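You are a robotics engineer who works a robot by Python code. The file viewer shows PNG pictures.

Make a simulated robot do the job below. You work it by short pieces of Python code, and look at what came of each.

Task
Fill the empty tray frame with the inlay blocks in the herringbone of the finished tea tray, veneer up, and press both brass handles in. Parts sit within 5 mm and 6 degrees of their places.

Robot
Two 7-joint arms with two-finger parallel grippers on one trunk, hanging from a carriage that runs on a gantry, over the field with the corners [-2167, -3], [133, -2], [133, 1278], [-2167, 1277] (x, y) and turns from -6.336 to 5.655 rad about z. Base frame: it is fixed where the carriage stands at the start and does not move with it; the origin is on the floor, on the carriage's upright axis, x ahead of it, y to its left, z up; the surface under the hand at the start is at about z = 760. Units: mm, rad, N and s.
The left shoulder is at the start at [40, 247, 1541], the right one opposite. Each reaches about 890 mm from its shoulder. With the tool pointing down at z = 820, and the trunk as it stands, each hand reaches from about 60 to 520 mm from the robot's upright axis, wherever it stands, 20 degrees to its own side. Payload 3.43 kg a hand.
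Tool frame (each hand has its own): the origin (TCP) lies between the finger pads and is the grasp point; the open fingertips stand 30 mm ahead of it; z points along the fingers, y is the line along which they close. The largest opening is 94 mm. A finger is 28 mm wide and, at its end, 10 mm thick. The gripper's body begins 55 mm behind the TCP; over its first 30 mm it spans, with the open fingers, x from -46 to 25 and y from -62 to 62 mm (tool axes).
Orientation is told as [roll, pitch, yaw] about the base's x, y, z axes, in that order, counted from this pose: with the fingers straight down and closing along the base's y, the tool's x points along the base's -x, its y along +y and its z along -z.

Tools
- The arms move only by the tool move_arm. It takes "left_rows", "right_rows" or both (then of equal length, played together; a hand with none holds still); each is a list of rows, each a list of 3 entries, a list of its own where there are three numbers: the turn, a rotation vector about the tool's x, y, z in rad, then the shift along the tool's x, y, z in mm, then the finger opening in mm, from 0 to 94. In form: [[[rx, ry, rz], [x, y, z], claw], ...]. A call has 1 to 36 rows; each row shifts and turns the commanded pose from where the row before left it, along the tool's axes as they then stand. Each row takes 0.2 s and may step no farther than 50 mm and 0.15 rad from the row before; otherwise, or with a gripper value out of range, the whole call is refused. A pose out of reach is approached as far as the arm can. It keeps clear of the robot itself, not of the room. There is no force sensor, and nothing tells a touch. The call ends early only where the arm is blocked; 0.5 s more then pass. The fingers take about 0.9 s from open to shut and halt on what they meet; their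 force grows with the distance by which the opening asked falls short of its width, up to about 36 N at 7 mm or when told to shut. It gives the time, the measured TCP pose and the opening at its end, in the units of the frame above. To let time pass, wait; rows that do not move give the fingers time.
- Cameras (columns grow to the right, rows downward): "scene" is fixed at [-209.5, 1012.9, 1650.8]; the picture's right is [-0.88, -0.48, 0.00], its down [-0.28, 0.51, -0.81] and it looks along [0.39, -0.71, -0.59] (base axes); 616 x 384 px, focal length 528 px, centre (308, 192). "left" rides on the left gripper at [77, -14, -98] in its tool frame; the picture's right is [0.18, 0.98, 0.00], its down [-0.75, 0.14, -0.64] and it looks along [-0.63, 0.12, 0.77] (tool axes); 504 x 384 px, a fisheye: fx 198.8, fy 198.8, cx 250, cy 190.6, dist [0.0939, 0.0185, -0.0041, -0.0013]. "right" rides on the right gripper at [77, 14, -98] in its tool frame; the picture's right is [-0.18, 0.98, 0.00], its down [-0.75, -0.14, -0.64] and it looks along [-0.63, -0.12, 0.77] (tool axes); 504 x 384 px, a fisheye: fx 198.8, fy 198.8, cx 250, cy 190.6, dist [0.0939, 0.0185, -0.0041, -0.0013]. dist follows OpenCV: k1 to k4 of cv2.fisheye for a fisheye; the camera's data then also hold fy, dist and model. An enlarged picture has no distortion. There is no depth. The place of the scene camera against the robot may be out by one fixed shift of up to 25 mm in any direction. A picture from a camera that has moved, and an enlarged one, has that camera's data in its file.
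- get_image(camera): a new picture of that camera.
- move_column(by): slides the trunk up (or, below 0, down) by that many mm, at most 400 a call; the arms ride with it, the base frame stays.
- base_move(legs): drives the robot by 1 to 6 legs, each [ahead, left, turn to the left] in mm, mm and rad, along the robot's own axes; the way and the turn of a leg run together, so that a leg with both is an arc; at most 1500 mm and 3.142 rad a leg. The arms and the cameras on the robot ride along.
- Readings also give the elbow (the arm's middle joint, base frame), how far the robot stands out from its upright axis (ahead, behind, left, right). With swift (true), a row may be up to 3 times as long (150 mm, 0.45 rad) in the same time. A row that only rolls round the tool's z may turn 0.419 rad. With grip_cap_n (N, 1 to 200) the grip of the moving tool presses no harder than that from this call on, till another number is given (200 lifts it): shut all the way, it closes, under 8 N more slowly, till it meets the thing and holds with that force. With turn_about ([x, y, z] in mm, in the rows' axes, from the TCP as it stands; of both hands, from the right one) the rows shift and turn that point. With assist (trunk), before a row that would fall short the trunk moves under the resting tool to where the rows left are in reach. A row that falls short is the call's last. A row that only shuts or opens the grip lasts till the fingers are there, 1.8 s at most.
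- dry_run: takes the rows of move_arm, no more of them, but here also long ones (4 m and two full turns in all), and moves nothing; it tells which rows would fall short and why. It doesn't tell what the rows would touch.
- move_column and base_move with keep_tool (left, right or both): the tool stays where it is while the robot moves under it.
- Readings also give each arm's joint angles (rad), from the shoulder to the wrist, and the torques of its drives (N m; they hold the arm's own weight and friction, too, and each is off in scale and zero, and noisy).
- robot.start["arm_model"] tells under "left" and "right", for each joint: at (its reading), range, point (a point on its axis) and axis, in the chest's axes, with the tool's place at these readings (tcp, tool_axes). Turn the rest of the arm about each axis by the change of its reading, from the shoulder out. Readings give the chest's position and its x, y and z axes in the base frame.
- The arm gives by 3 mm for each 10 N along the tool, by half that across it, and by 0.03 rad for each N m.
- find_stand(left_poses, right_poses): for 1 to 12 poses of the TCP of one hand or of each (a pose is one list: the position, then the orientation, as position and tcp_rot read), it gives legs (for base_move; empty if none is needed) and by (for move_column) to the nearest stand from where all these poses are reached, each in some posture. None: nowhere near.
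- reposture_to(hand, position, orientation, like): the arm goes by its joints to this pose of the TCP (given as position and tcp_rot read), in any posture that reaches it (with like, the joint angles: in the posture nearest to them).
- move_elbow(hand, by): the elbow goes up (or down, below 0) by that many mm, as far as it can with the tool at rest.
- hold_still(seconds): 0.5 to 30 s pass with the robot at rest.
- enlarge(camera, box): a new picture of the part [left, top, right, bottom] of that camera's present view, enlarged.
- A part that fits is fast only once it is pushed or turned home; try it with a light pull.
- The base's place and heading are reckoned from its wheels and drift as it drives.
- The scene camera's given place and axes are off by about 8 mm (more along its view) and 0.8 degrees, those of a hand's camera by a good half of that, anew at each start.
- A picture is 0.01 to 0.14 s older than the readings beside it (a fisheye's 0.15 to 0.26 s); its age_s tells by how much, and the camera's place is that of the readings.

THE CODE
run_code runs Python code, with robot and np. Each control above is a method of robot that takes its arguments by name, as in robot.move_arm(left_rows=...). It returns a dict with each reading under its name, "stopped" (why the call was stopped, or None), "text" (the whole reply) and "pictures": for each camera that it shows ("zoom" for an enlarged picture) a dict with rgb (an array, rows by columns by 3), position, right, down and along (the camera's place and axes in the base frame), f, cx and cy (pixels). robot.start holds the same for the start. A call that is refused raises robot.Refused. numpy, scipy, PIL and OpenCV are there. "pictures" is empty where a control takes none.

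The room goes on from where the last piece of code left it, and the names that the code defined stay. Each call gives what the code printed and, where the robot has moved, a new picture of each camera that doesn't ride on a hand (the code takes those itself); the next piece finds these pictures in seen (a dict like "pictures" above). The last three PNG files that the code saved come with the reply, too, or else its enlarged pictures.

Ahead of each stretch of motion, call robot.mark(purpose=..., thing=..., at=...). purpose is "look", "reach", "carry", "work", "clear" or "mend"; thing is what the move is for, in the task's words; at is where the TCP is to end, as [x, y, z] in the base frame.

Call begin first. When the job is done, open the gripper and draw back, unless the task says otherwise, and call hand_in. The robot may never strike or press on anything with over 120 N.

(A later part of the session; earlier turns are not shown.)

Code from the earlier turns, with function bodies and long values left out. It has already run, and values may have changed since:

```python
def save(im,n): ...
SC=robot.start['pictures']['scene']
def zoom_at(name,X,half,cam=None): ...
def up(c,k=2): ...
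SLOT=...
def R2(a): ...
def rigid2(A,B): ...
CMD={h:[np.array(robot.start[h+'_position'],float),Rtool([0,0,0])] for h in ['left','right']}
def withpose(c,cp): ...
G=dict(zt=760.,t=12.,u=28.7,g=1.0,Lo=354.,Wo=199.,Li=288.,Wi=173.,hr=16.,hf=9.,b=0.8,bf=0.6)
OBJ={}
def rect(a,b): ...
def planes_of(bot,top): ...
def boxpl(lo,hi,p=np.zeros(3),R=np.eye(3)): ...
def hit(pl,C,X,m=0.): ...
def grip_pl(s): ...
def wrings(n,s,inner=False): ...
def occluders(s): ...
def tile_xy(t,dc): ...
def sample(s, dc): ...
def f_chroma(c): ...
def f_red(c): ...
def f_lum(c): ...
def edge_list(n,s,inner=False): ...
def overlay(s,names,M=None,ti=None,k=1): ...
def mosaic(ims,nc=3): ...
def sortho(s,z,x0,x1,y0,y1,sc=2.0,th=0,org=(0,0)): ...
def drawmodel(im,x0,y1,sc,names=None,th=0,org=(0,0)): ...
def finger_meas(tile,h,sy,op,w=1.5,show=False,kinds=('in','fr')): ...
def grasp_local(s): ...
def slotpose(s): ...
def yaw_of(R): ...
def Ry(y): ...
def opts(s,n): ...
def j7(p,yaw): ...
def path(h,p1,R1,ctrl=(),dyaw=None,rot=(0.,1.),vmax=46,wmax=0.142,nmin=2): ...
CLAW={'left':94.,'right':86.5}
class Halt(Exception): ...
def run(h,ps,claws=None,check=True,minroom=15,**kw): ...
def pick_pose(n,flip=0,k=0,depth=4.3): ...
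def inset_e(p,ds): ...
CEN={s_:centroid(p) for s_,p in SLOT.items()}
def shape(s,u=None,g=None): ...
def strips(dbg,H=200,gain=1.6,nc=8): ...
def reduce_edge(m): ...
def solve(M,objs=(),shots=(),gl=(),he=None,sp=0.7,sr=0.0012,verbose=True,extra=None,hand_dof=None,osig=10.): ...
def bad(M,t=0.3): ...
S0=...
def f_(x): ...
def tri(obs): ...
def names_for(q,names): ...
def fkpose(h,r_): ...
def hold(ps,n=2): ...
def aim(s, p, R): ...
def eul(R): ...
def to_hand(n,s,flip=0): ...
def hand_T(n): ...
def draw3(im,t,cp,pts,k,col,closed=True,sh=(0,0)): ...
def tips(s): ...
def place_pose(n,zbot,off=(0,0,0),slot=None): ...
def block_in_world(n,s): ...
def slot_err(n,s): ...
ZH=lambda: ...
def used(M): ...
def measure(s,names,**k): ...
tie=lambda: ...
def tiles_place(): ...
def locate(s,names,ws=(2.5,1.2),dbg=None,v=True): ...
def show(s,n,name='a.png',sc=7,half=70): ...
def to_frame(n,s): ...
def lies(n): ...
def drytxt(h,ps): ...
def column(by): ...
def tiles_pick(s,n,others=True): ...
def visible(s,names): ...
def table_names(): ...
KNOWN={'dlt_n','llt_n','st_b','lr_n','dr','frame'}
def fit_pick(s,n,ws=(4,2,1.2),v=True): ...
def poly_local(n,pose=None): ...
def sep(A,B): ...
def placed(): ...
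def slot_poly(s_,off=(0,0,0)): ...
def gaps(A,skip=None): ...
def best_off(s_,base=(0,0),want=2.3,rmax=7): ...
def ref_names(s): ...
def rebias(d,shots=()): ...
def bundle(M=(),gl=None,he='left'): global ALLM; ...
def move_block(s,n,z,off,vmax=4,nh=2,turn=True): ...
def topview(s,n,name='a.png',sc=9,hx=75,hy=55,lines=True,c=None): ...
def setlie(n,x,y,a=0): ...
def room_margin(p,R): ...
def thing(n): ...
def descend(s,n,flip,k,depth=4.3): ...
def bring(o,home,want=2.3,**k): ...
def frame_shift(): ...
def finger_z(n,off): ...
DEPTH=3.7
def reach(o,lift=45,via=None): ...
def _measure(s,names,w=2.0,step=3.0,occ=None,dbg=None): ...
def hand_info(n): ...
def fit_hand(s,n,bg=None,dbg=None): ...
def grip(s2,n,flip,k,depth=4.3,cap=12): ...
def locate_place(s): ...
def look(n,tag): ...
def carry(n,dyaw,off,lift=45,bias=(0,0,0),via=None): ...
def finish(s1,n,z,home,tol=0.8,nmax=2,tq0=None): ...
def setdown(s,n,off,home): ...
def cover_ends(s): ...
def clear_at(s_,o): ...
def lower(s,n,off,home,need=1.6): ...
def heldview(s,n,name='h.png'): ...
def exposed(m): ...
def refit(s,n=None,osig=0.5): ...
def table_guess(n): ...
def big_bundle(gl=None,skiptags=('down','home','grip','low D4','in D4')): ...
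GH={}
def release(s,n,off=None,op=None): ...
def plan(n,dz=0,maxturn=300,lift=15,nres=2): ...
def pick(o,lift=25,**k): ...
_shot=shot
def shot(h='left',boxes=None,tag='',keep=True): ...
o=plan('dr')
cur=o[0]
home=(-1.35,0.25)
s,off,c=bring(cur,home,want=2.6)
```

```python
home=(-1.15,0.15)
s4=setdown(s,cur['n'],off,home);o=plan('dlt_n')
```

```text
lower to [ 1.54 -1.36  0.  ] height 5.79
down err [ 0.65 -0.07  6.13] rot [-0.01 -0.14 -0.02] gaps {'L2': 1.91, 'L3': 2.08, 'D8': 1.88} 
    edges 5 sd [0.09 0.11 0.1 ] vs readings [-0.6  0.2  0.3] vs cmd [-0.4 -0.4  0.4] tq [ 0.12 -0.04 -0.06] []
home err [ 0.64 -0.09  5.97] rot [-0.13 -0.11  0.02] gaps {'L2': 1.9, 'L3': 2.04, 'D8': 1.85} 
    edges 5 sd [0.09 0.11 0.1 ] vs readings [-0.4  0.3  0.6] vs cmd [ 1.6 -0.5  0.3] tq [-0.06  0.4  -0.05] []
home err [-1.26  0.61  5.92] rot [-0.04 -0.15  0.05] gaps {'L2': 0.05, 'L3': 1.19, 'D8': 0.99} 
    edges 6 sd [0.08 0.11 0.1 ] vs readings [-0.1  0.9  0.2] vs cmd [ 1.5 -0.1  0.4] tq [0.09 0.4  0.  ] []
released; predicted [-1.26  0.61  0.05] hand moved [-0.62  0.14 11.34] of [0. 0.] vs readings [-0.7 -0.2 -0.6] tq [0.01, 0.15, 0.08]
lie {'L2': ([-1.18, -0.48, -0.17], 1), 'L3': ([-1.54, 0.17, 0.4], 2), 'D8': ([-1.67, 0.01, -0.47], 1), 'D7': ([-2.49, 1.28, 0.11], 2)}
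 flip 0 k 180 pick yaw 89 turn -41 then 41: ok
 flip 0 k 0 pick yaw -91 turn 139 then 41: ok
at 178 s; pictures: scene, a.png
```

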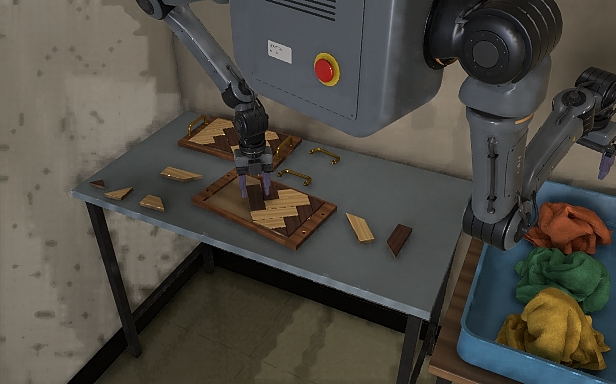

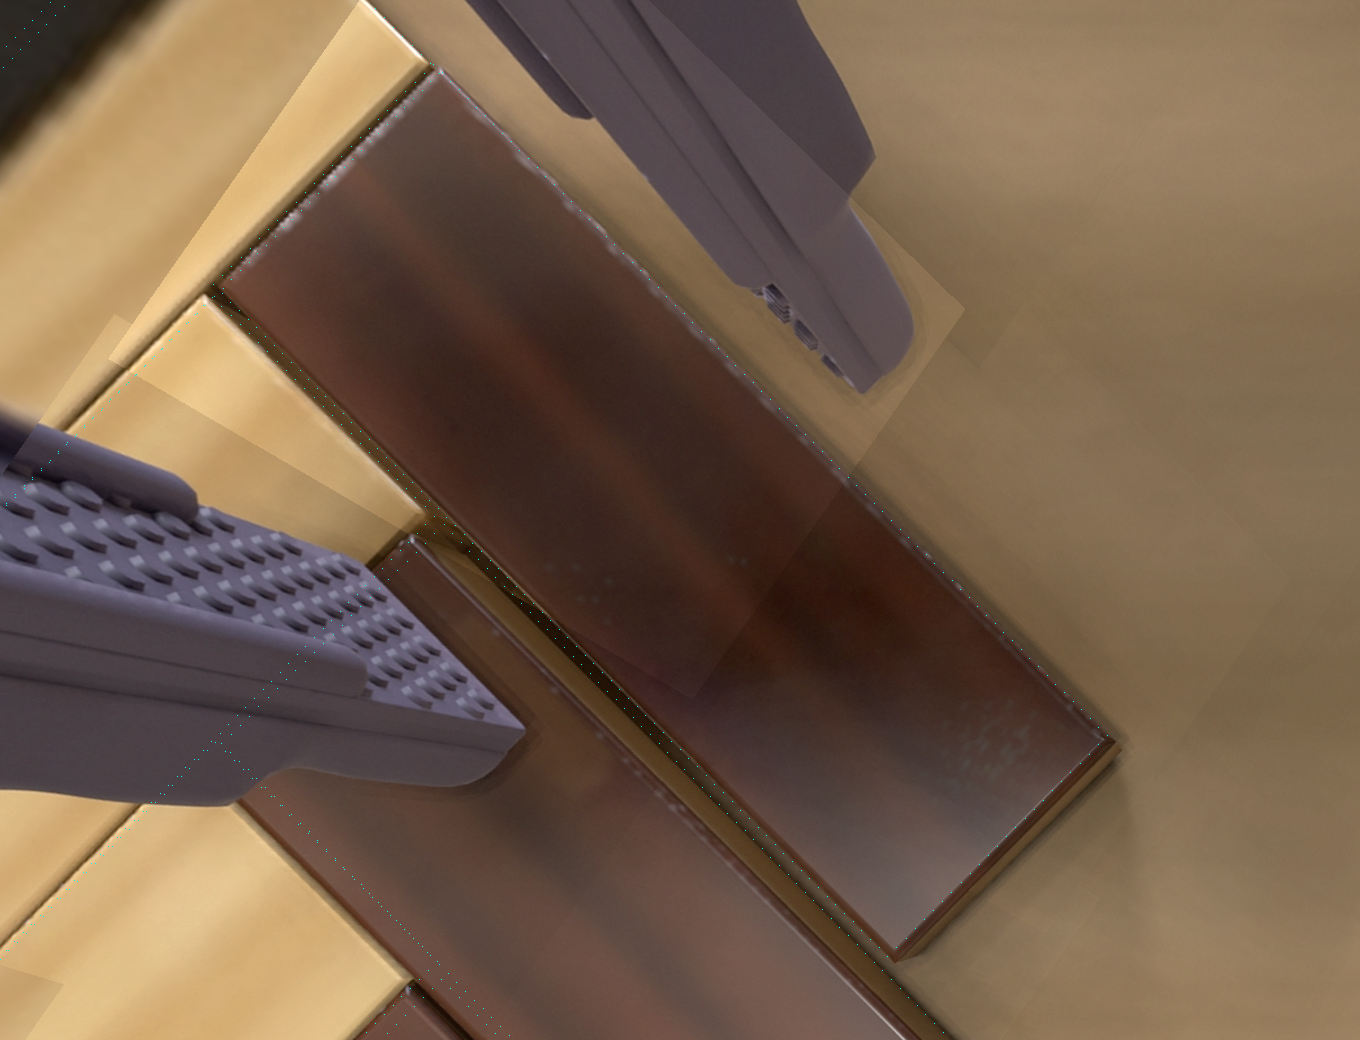

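```python
def scene_ortho(name='s.png',sc=4.5,lines=True,tiles=None):
    f=OBJ['frame']['pose'];q=dict(S0);q['raw']=robot.get_image(camera='scene')['pictures']['scene']
    q['tiles']=[zoom_at('scene',np.r_[f[:2]+R2(f[2])@[x,y],778],30,withpose(SC,(S0['p'],S0['R']))) for x in (-105,0,105) for y in (-45,45)]
    bx=(-160,160,-105,105);im=np.clip(255*(sortho(q,G['zt']+G['hf']+G['t'],*bx,sc,f[2],f[:2])/255*1.3)**0.8,0,255).astype(np.uint8)
    if lines:
        for s_ in SLOT:
            A=(np.array(SLOT[s_],float)-[5,3])*G['u']
            for a,b in zip(A,np.roll(A,-1,0)):
                for X in np.linspace(a,b,int(np.linalg.norm(b-a)/1.5)): im[int(round((bx[3]-X[1])*sc)),int(round((X[0]-bx[0])*sc))]=(0,255,255)
    save(im,name);return q
# scene camera refined on the frame and blocks as they lay at the start
def refine_scene():
    hidden={n:OBJ.pop(n) for n in list(OBJ) if OBJ[n].get('on') in ('frame','hand')}
    for g_,p_ in GH.items(): OBJ[g_]={'slot':hidden[g_[2:]]['slot'],'on':'table','pose':p_.copy()}
    try:
        names=['frame']+[n for n in OBJ if n.startswith('g_') or n in KNOWN and n!='frame']
        for w in (3,2): M=measure(S0,names,w=w);solve(M,[],[S0])
    finally:
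        for g_ in GH: OBJ.pop(g_)
        OBJ.update(hidden)
refine_scene();qs=scene_ortho()
s5=shot(boxes=tiles_place()+[[330,150,430,240],[300,100,380,180]],tag='after D7');locate_place(s5);print(s5['p']-s4['p'],s5['p']-s5['p0'],s5['sd'])
topview(s5,'dlt_f',sc=7,hx=95,hy=70)
```

```text
edges 59 of 60 median |e| 0.119 max 2.42
edges 59 of 60 median |e| 0.119 max 1.18
[-0.00507862  0.02859378  0.02895454] [-0.68357247 -0.1320557  -0.58938466] [0.09847218 0.11730562 0.10887171 0.00109421 0.00097694 0.00052247]
at 178 s; pictures: s.png, a.png
```

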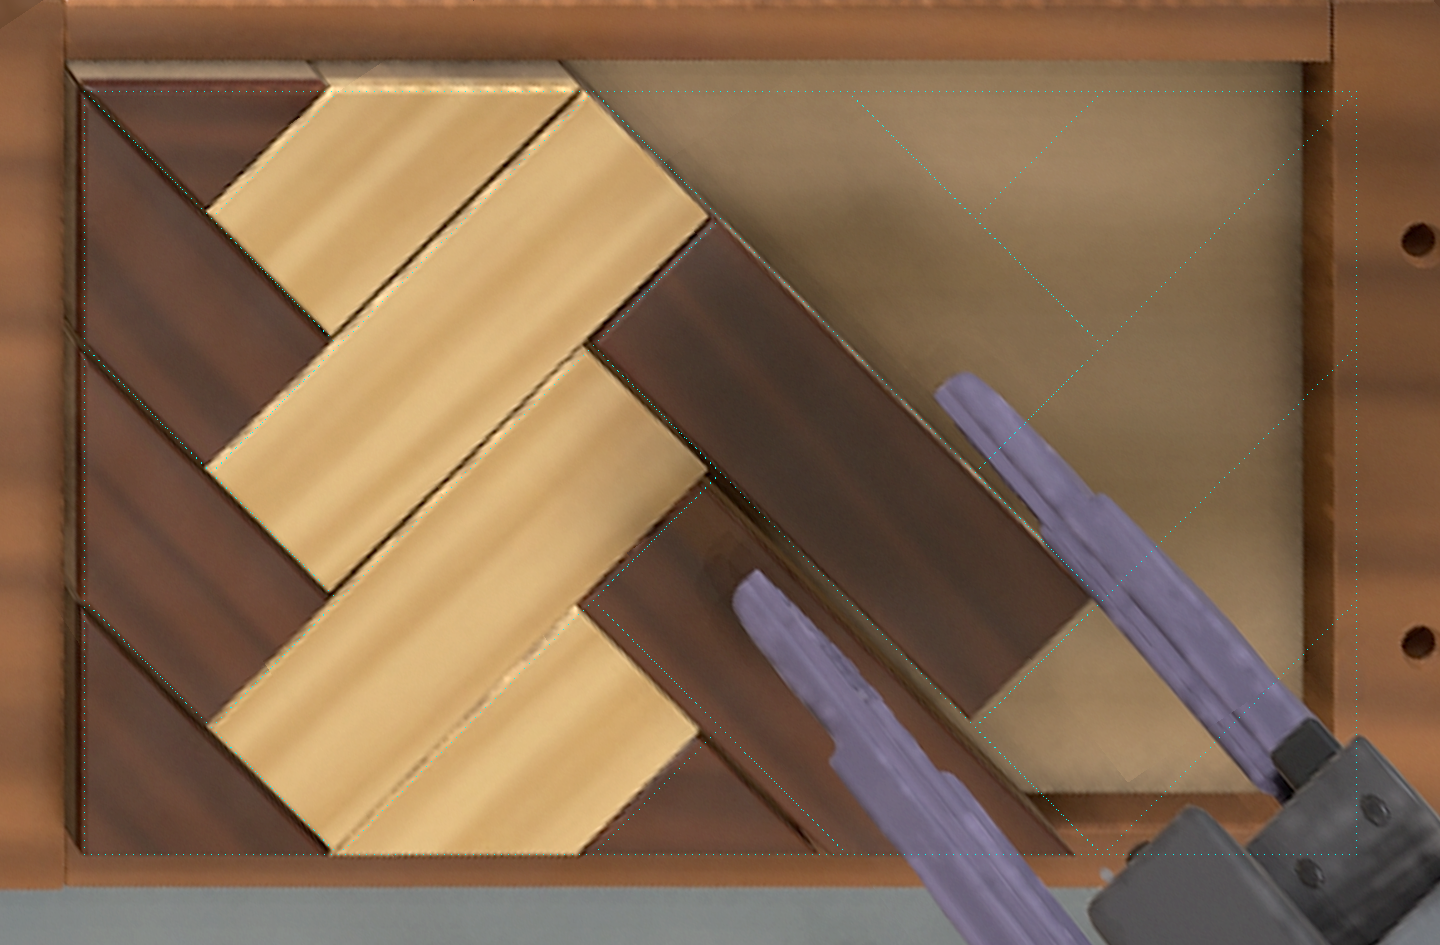

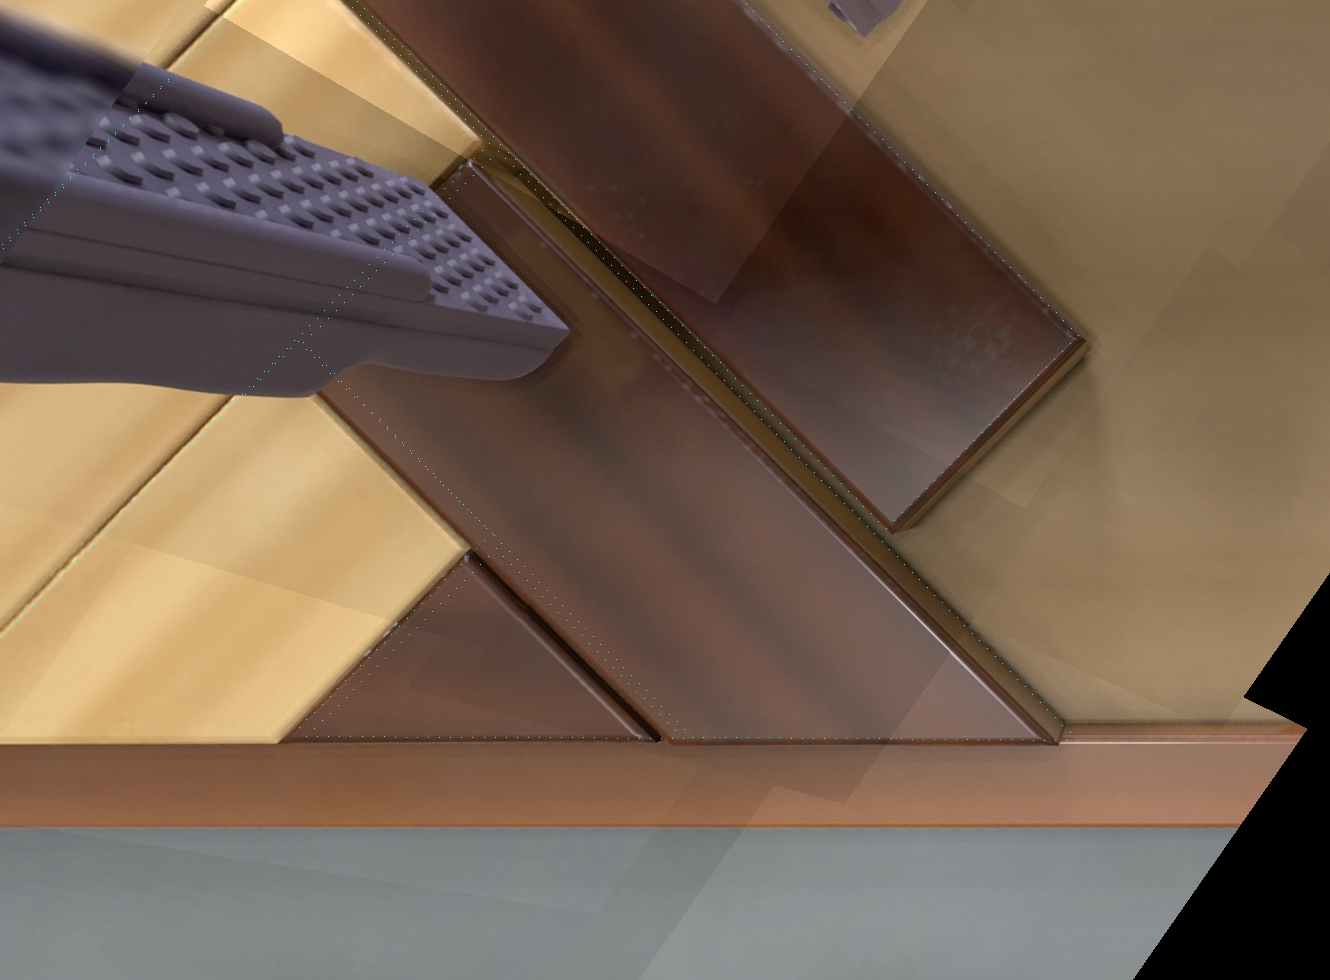

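```python
def fit_corners(n,pts_,c,hx,hy,sc):
    Y=np.array([[c[0]-hx+u/sc,c[1]+hy-v/sc] for u,v in pts_]);A=slot_poly(OBJ[n]['slot']);idx=[np.argmin(np.linalg.norm(A-y,axis=1)) for y in Y]
    t,th,e=rigid2(shape(OBJ[n]['slot'])[idx],Y);d=t-(CEN[OBJ[n]['slot']]-[5,3])*G['u'];print(OBJ[n]['slot'],d.round(2),np.degrees(th).round(2),round(e,2));return d,np.degrees(th)
c=(CEN['D8']-[5,3])*G['u']
for n,pp in (('dlt_f',[(470,158),(1059,744),(665,742)]),('t3',[(470,555),(284,741),(657,740)]),('st_a',[(469,549),(281,743)])):
    d,a=fit_corners(n,pp,c,95,70,7);setlie(n,d[0],d[1],a if n!='st_a' else 0.2)
c=(CEN['D7']-[5,3])*G['u'];d,a=fit_corners('dr',[(440,68),(1118,741),(897,960),(221,289)],c,85,65,8);setlie('dr',d[0],d[1],a)
setlie('lr_f',-1.3,-0.2,0.3)
MARG=3.0;DEPTH=3.1
cur=o[0];sg=pick(cur,lift=30);home=(-1.0,0.0)
s,off,c=bring(cur,home,want=2.6);heldview(s,cur['n'])
```

```text
D8 [-5.2  -0.88] -0.06 0.51
D9 [-5.18 -0.71] 0.15 0.31
L4 [-4.33 -1.27] 0.9 0.27
D7 [-1.38  0.69] 0.19 0.19
reached 14 rows [0.747, 0.227, -1.641, 1.525, -1.22, -0.784, -0.141] 1405.6
edges 10 of 10 median |e| 0.086 max 0.45
found [-0.14 -0.19  0.  ] edges [(0, [0.08, -0.04]), (1, [-0.0, 0.1]), (2, [-0.14, 0.09]), (3, [0.06, 0.01])] vs cmd [0.5 0.3 0.8]
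at dlt_n tool err [-1.07 -0.49 -0.13] depth 2.97 +- 0.16 prior dz -0.35
edges 10 of 10 median |e| 0.05 max 0.7
grip dlt_n width 38.4 of 38.94 depth 3.18 edges [(0, [-0.02, 0.04]), (1, [-0.05, 0.03]), (2, [0.08, 0.01]), (3, [0.08, -0.26])]
 in hand: grasp point at [ 1.02  0.38 26.82] yaw -0.03
 in hand [ 1.01  0.39 26.82] 0.09 [(0, [-0.1, 0.11]), (1, [-0.07, 0.05]), (2, [0.04, -0.02]), (3, [0.11, -0.19])]
offset [ 3.62 -1.91  0.  ] clearance 2.66 gaps at home {'N': 0.91, 'L1': 2.24, 'L2': 1.46, 'D7': 0.77}
carried 16 rows; width 38.4 [0.36, 1.396, -1.822, 2.039, -0.136, -0.627, -0.494]
hover err [ 5.81 -0.69 13.55] rot [ 0.01  0.3  -0.17] gaps {'N': 1.42, 'D7': 4.92} 
    edges 7 sd [0.1  0.1  0.07] vs readings [-0.5  0.2  0.1] vs cmd [ 2.4  1.  -1.5] tq [ 0.01 -0.04  0.03] []
at 187 s; pictures: scene, g.png, h.png
```

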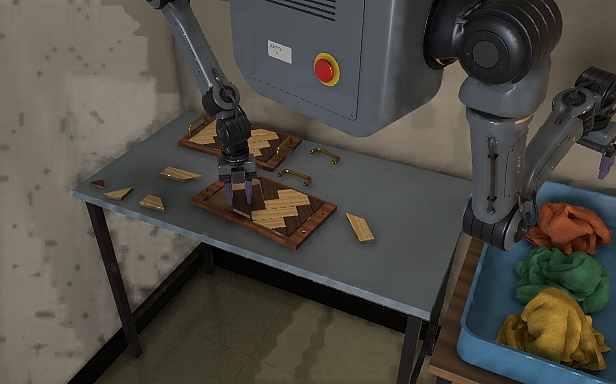

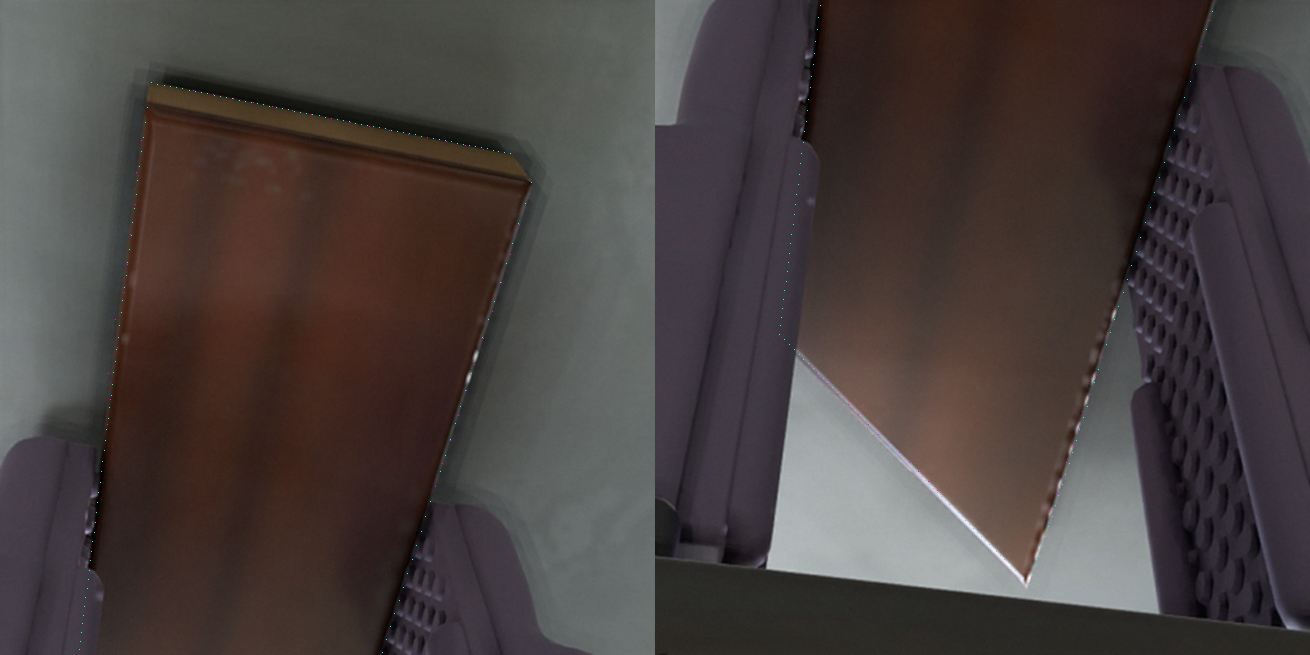

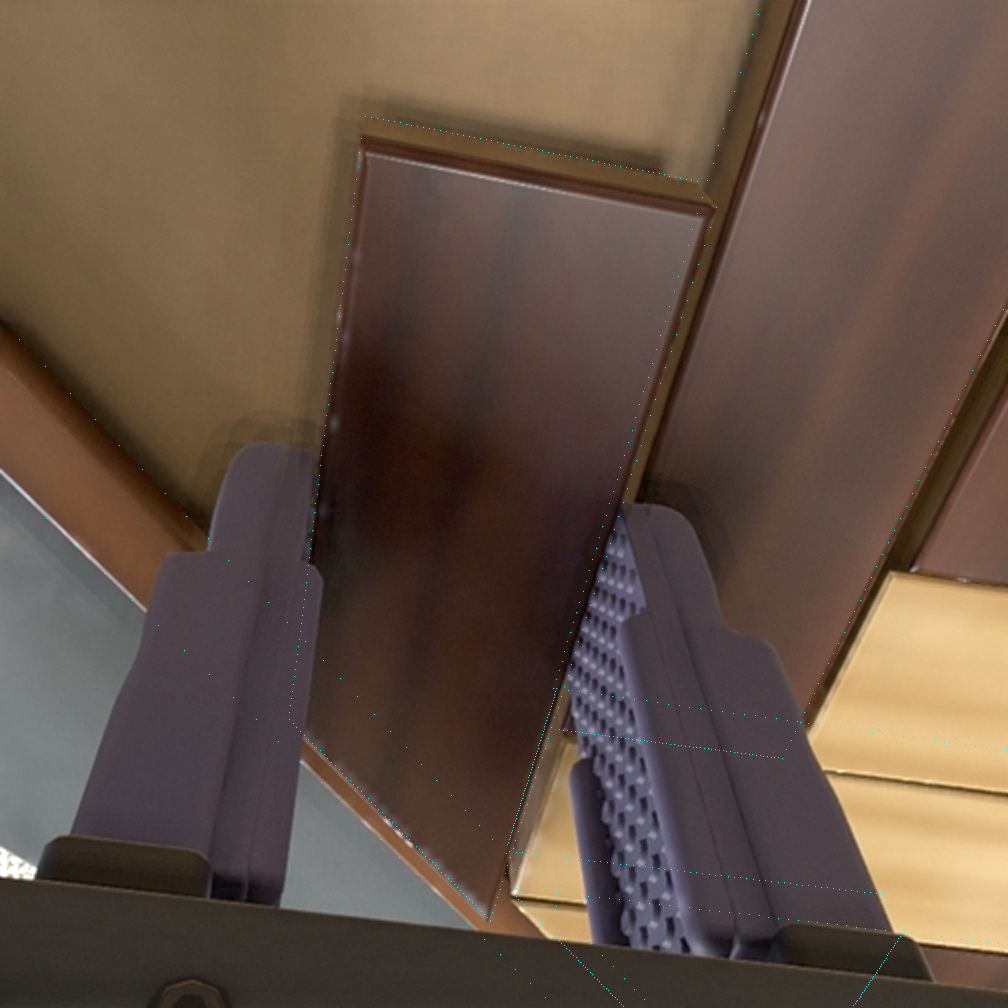

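```python
home=(-0.8,-0.05)
s4=setdown(s,cur['n'],off,home)
```

```text
lower to [ 5.81 -0.69  0.  ] height 6.18
down err [ 5.31 -1.55  7.28] rot [ 0.02  0.3  -0.18] gaps {'N': 2.28, 'L2': 5.04, 'D7': 3.95} 
    edges 5 sd [0.12 0.11 0.1 ] vs readings [-0.3 -0.3  0. ] vs cmd [ 1.9  0.2 -0.6] tq [ 0.15  0.1  -0.04] []
home err [-1.32  0.24  6.49] rot [ 0.05  0.27 -0.21] gaps {'N': 0.46, 'L1': 2.43, 'L2': 1.62, 'D7': 0.53} 
    edges 5 sd [0.19 0.12 0.11] vs readings [-0.4 -0.2 -0.7] vs cmd [0.2 0.4 0.1] tq [0.16 0.05 0.01] []
released; predicted [-0.8  -0.05 -0.21] hand moved [-0.21 -0.98 10.42] of [ 0.49 -0.33] vs readings [-0.6 -0.3 -2.3] tq [0.07, 0.09, -0.02]
lie {'D5': ([-0.89, 0.67, -0.6], 4), 'L1': ([-1.4, -0.1, 0.1], 0), 'L2': ([-1.52, -0.82, -0.18], 1), 'D7': ([-1.58, 0.24, 0.14], 3)}
at 191 s; pictures: scene, a.png
```

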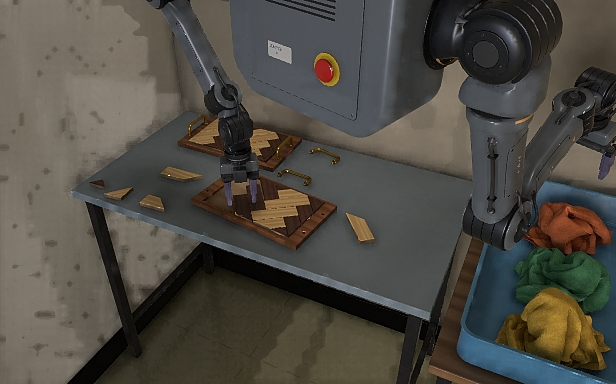

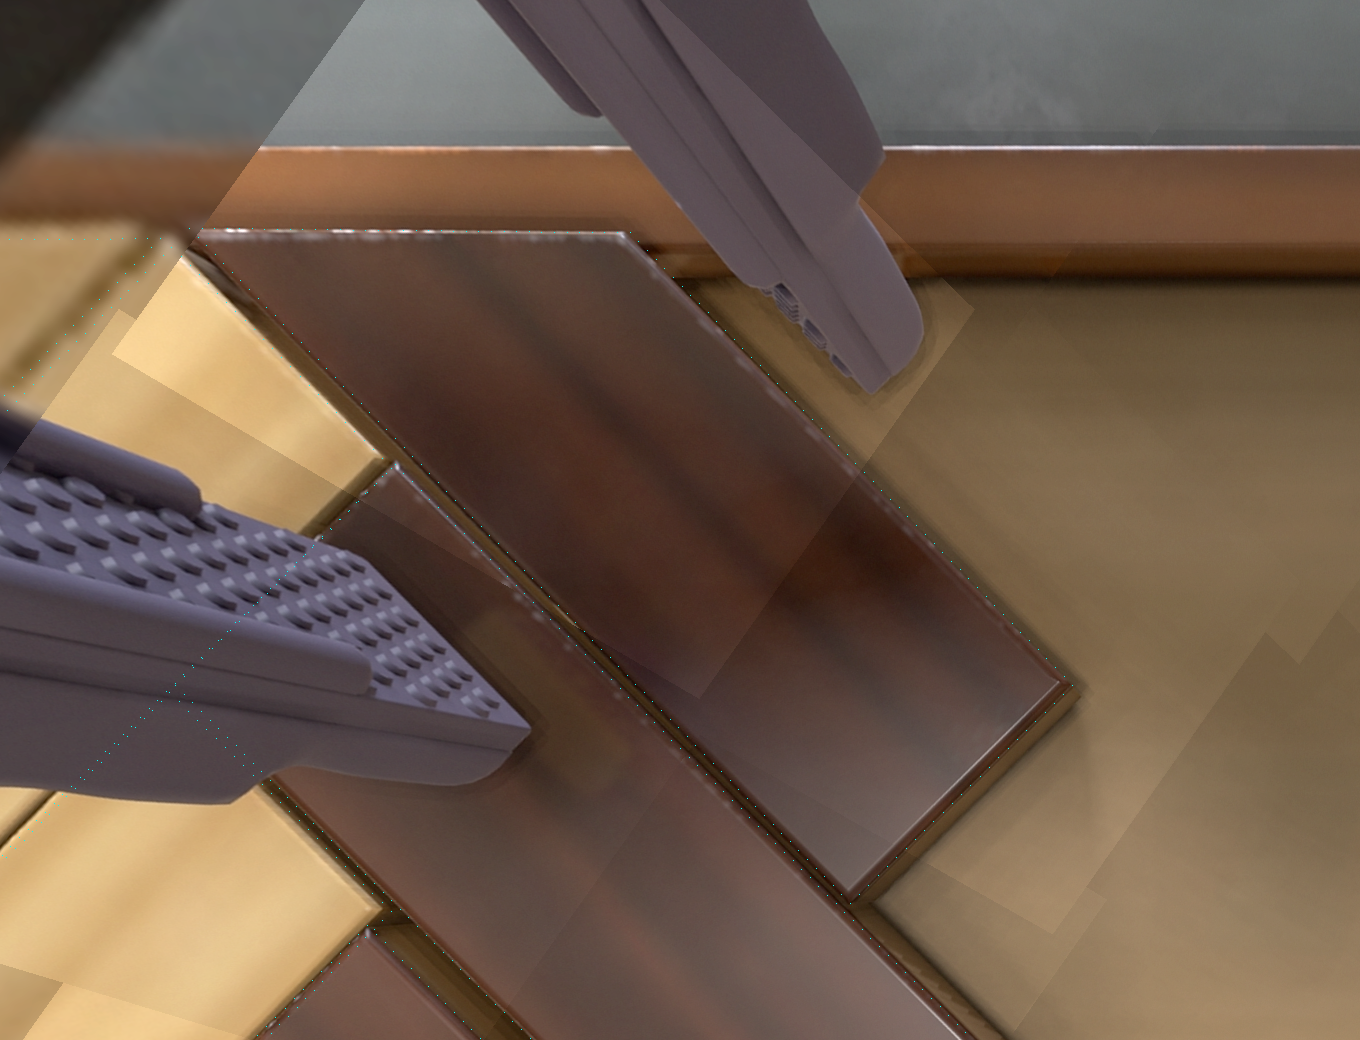

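```python
def fxy(x,y): f=OBJ['frame']['pose'];return f[:2]+R2(f[2])@[x,y]
TOP=lambda: G['zt']+G['hf']+G['t']
spot=(np.array([4.6,0.6])-[5,3])*G['u']+[-4.6,-0.5]
p=np.r_[fxy(*spot),TOP()+30+6.0];R=Ry(OBJ['frame']['pose'][2]+np.radians(135));p0=CMD['left'][0]
robot.mark(purpose='mend',thing='inlay blocks nudged off their places',at=(p-[0,0,5]).tolist())
ps=hold(path('left',p,R,ctrl=[p0+[0,0,8],p+[0,0,16]]),3)
r=run('left',ps,[CLAW['left'],40,20]+[3]*(len(ps)-3));print(len(ps),r['left_gripper_width'],r['left_joint angles'])
def probe(tag):
    s=shot(boxes=tiles_place(),tag=tag);locate_place(s);f=OBJ['frame']['pose']
    print(tag,'at',(R2(-f[2])@(s['p'][:2]-f[:2])).round(2),'tip over top',round(s['p'][2]-30-TOP(),2),eul(s['R']),'vs readings',(s['p']-s['p0']).round(1),'vs cmd',(s['p']-s['cmd'][0]).round(1),'sd',s['sd'][:3].round(2),'tq',s['rd']['left_joint torques'][4:]);return s
sm=probe('mend hover');print(spot);topview(sm,'t3',sc=8,hx=85,hy=60,c=spot+[15,25])
```

```text
8 28.3 [0.604, 1.211, -1.693, 1.932, -0.607, -0.602, -0.195]
mend hover at [-16.56 -67.72] tip over top 5.7 [-5.0000e-02 -0.0000e+00  1.2963e+02] vs readings [0.1 0.2 0.6] vs cmd [-0.6  0.7 -0.3] sd [0.16 0.14 0.24] tq [0.16, 0.12, -0.04]
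[-15.91351845 -68.38111069]
at 194 s; pictures: scene, a.png
```

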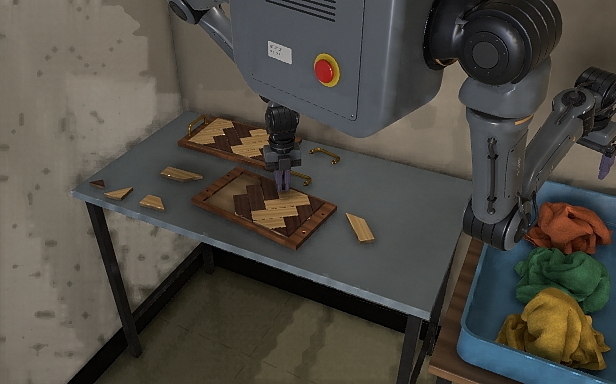

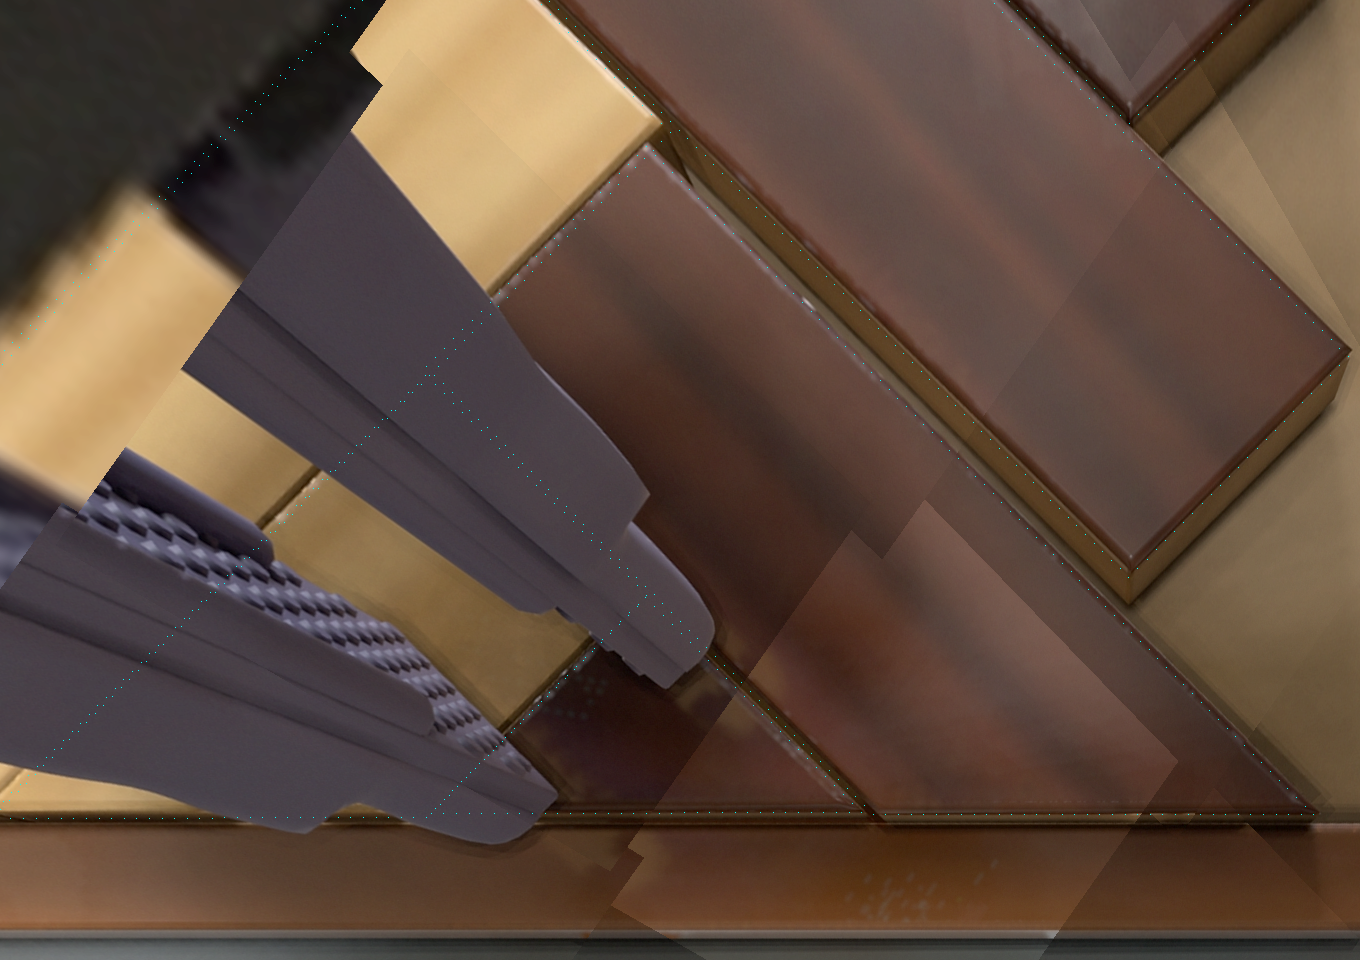

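```python
import inspect
sm=probe('mend hover2'); print(sm['open'], sm['rd'].keys())
topview(sm,'st_a','a.png',c=np.array([-25,-55.]))
for n in placed(): print(n,OBJ[n]['slot'],lies(n),poly_local(n).round(1).tolist())
print(G)
```

```text
mend hover2 at [-16.57 -67.79] tip over top 5.68 [-6.0000e-02  0.0000e+00  1.2963e+02] vs readings [0.  0.2 0.6] vs cmd [-0.6  0.6 -0.3] sd [0.16 0.15 0.24] tq [0.16, 0.12, -0.04]
28.3 dict_keys(['stopped', 'text', 't', 'left_position', 'left_tcp_rot', 'left_gripper_width', 'left_joint angles', 'left_joint torques', 'left_elbow', 'right_position', 'right_tcp_rot', 'right_gripper_width', 'right_joint angles', 'right_joint torques', 'right_elbow', "left joints allow a turn about the tool's z of", 'trunk travel left (down, up)', 'robot x, y, heading', 'stands out', 'chest position', 'chest axes', 'pictures'])
dlt_n D5 [-0.89  0.67 -0.6 ] [[-27.4, 85.5], [55.2, 1.2], [83.0, 28.4], [27.6, 85.0]]
dmt D4 [-0.7 -0.2  0.1] [[-141.6, -29.9], [-141.5, -84.5], [-86.9, -84.4]]
ds2 D3 [-0.6 -1.2 -0.1] [[-141.3, 25.8], [-141.4, -29.3], [-113.8, -57.0], [-86.2, -29.5]]
ds1 D2 [-0.79 -0.96  0.12] [[-141.7, 82.5], [-141.6, 27.4], [-113.8, -0.2], [-86.4, 27.4]]
t1 D1 [-0.46 -0.    0.3 ] [[-140.6, 84.1], [-113.5, 57.3], [-86.7, 84.4]]
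st_b L1 [-1.4 -0.1  0.1] [[-31.1, 84.2], [-86.2, 84.1], [-113.8, 56.4], [-86.2, 28.9]]
lr_n L2 [-1.52 -0.82 -0.18] [[-29.6, 83.2], [-114.0, -0.6], [-86.5, -28.3], [-2.2, 55.6]]
lr_f L3 [-1.3 -0.2  0.3] [[-29.9, 27.5], [-113.5, -57.1], [-85.9, -84.5], [-2.2, 0.1]]
st_a L4 [-4.33 -1.27  0.2 ] [[-87.8, -85.7], [-32.7, -85.5], [-5.1, -57.7], [-32.7, -30.3]]
dlt_f D8 [-5.2  -0.88 -0.06] [[78.3, -85.2], [-5.1, -1.6], [-32.7, -29.1], [23.2, -85.1]]
dr D7 [-1.58  0.24  0.14] [[-1.7, 56.0], [-29.2, 28.4], [55.1, -55.5], [82.6, -27.9]]
t3 D9 [-5.18 -0.71  0.15] [[21.8, -84.9], [-5.2, -58.0], [-32.1, -85.0]]
{'zt': np.float64(759.5629626042578), 't': np.float64(11.998943476532228), 'u': np.float64(28.2837961200838), 'g': np.float64(1.0552915216827226), 'Lo': np.float64(348.0057949780717), 'Wo': np.float64(198.2475157111004), 'Li': np.float64(283.4621367745644), 'Wi': np.float64(170.31467664635818), 'hr': np.float64(16.19940226948016), 'hf': np.float64(9.410705324013845), 'b': 0.8, 'bf': np.float64(0.6918500980507277), 'fb': np.float64(0.4700658097446897), 'fx': np.float64(14.144488643086598), 'gr': np.float64(0.6078151143406544)}
at 194 s; pictures: a.png
```

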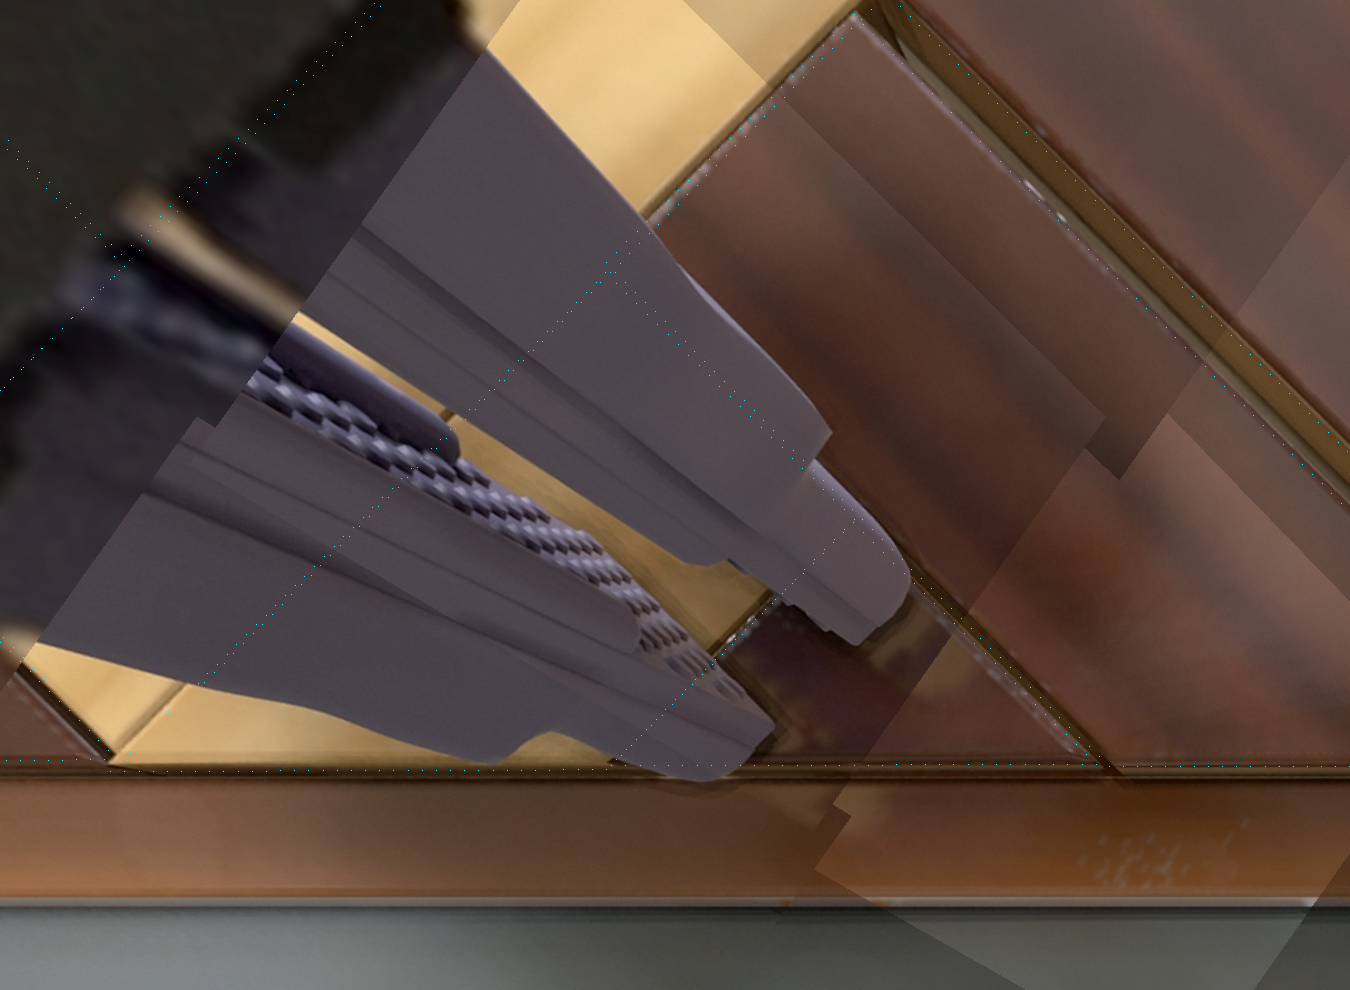

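```python
r=robot.get_image(camera='left'); print(r['text'][:900]); print({k:v for k,v in r.items() if k not in('pictures','text')})
save(up({'rgb':r['pictures']['left']['rgb']},2) ,'a.png')
```

```text
taken
{'stopped': None, 'taken': ''}
at 194 s; pictures: a.png
```

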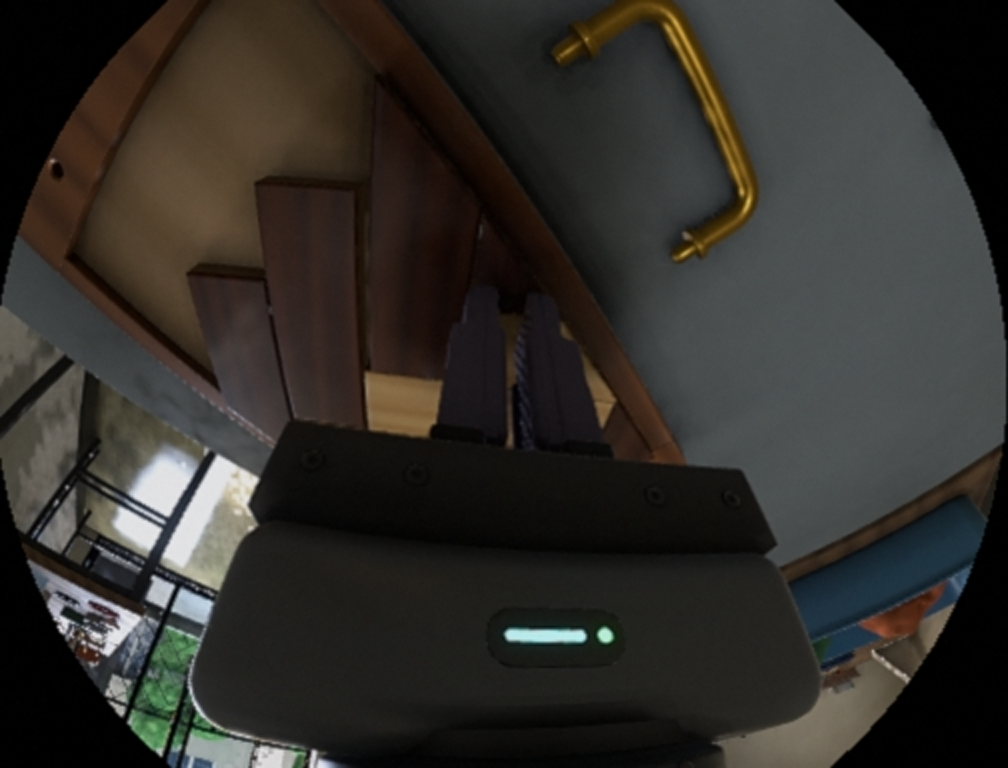

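```python
robot.mark(purpose='mend',thing='displaced inlay blocks',at=[float(v) for v in np.r_[CMD['left'][0][:2],812.3]])
p0,Ra=CMD['left']
dz=(sm['p'][2]-30-TOP())-1.1
run('left',hold(path('left',p0-[0,0,dz],Ra,nmin=3),2),3)
sm2=probe('mend down'); print(sm2['open'])
topview(sm2,'st_a','a.png',c=np.array([-5,-55.]))
```

```text
mend down at [-16.12 -67.93] tip over top 1.95 [-5.0000e-02 -5.0000e-02  1.2962e+02] vs readings [-0.1  0.3  0.3] vs cmd [-0.2  0.5  0.5] sd [0.16 0.14 0.24] tq [0.12, 0.03, -0.01]
4.7
at 195 s; pictures: scene, a.png
```

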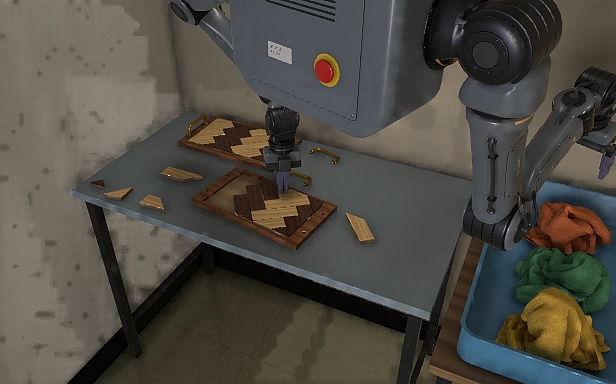

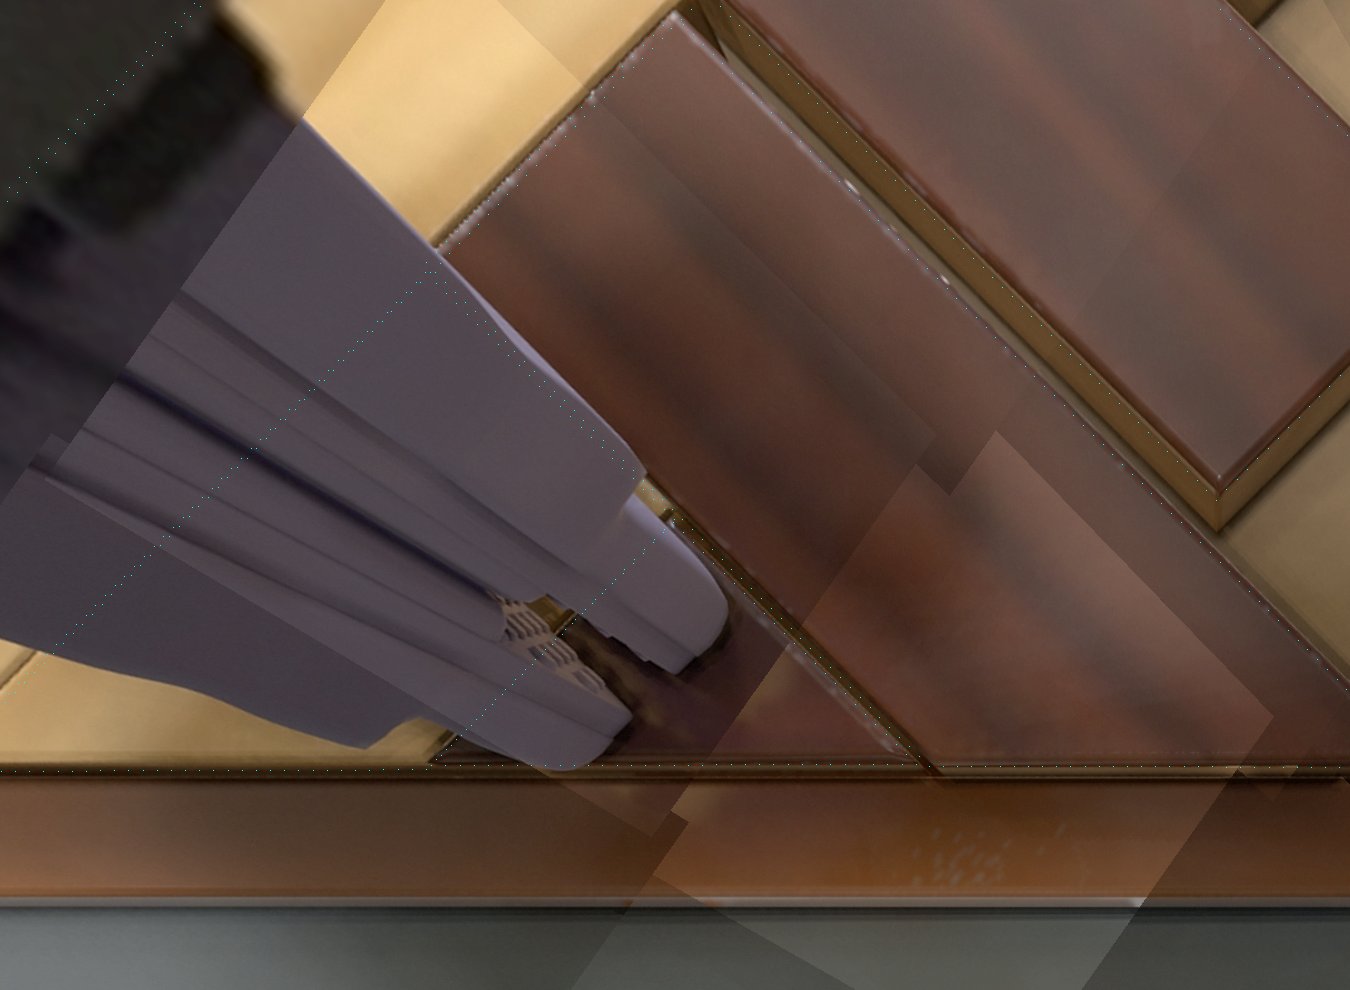

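```python
f=OBJ['frame']['pose'];p0,Ra=CMD['left']
d=np.r_[R2(f[2])@[3.8,0.9],-0.4]
robot.mark(purpose='mend',thing='displaced inlay blocks',at=[float(v) for v in p0+d])
run('left',hold(path('left',p0+d,Ra,nmin=4),2),3)
sm3=probe('mend dragged'); print(sm3['open'])
topview(sm3,'st_a','a.png',c=np.array([5,-50.]),sc=8,hx=90,hy=60)
```

```text
mend dragged at [-13.56 -66.89] tip over top 1.92 [ 8.0000e-02 -1.1000e-01  1.2966e+02] vs readings [ 0.1 -0.1  0.7] vs cmd [-1.4  0.7  0.9] sd [0.16 0.14 0.24] tq [-0.14, -0.24, -0.02]
4.5
at 197 s; pictures: scene, a.png
```

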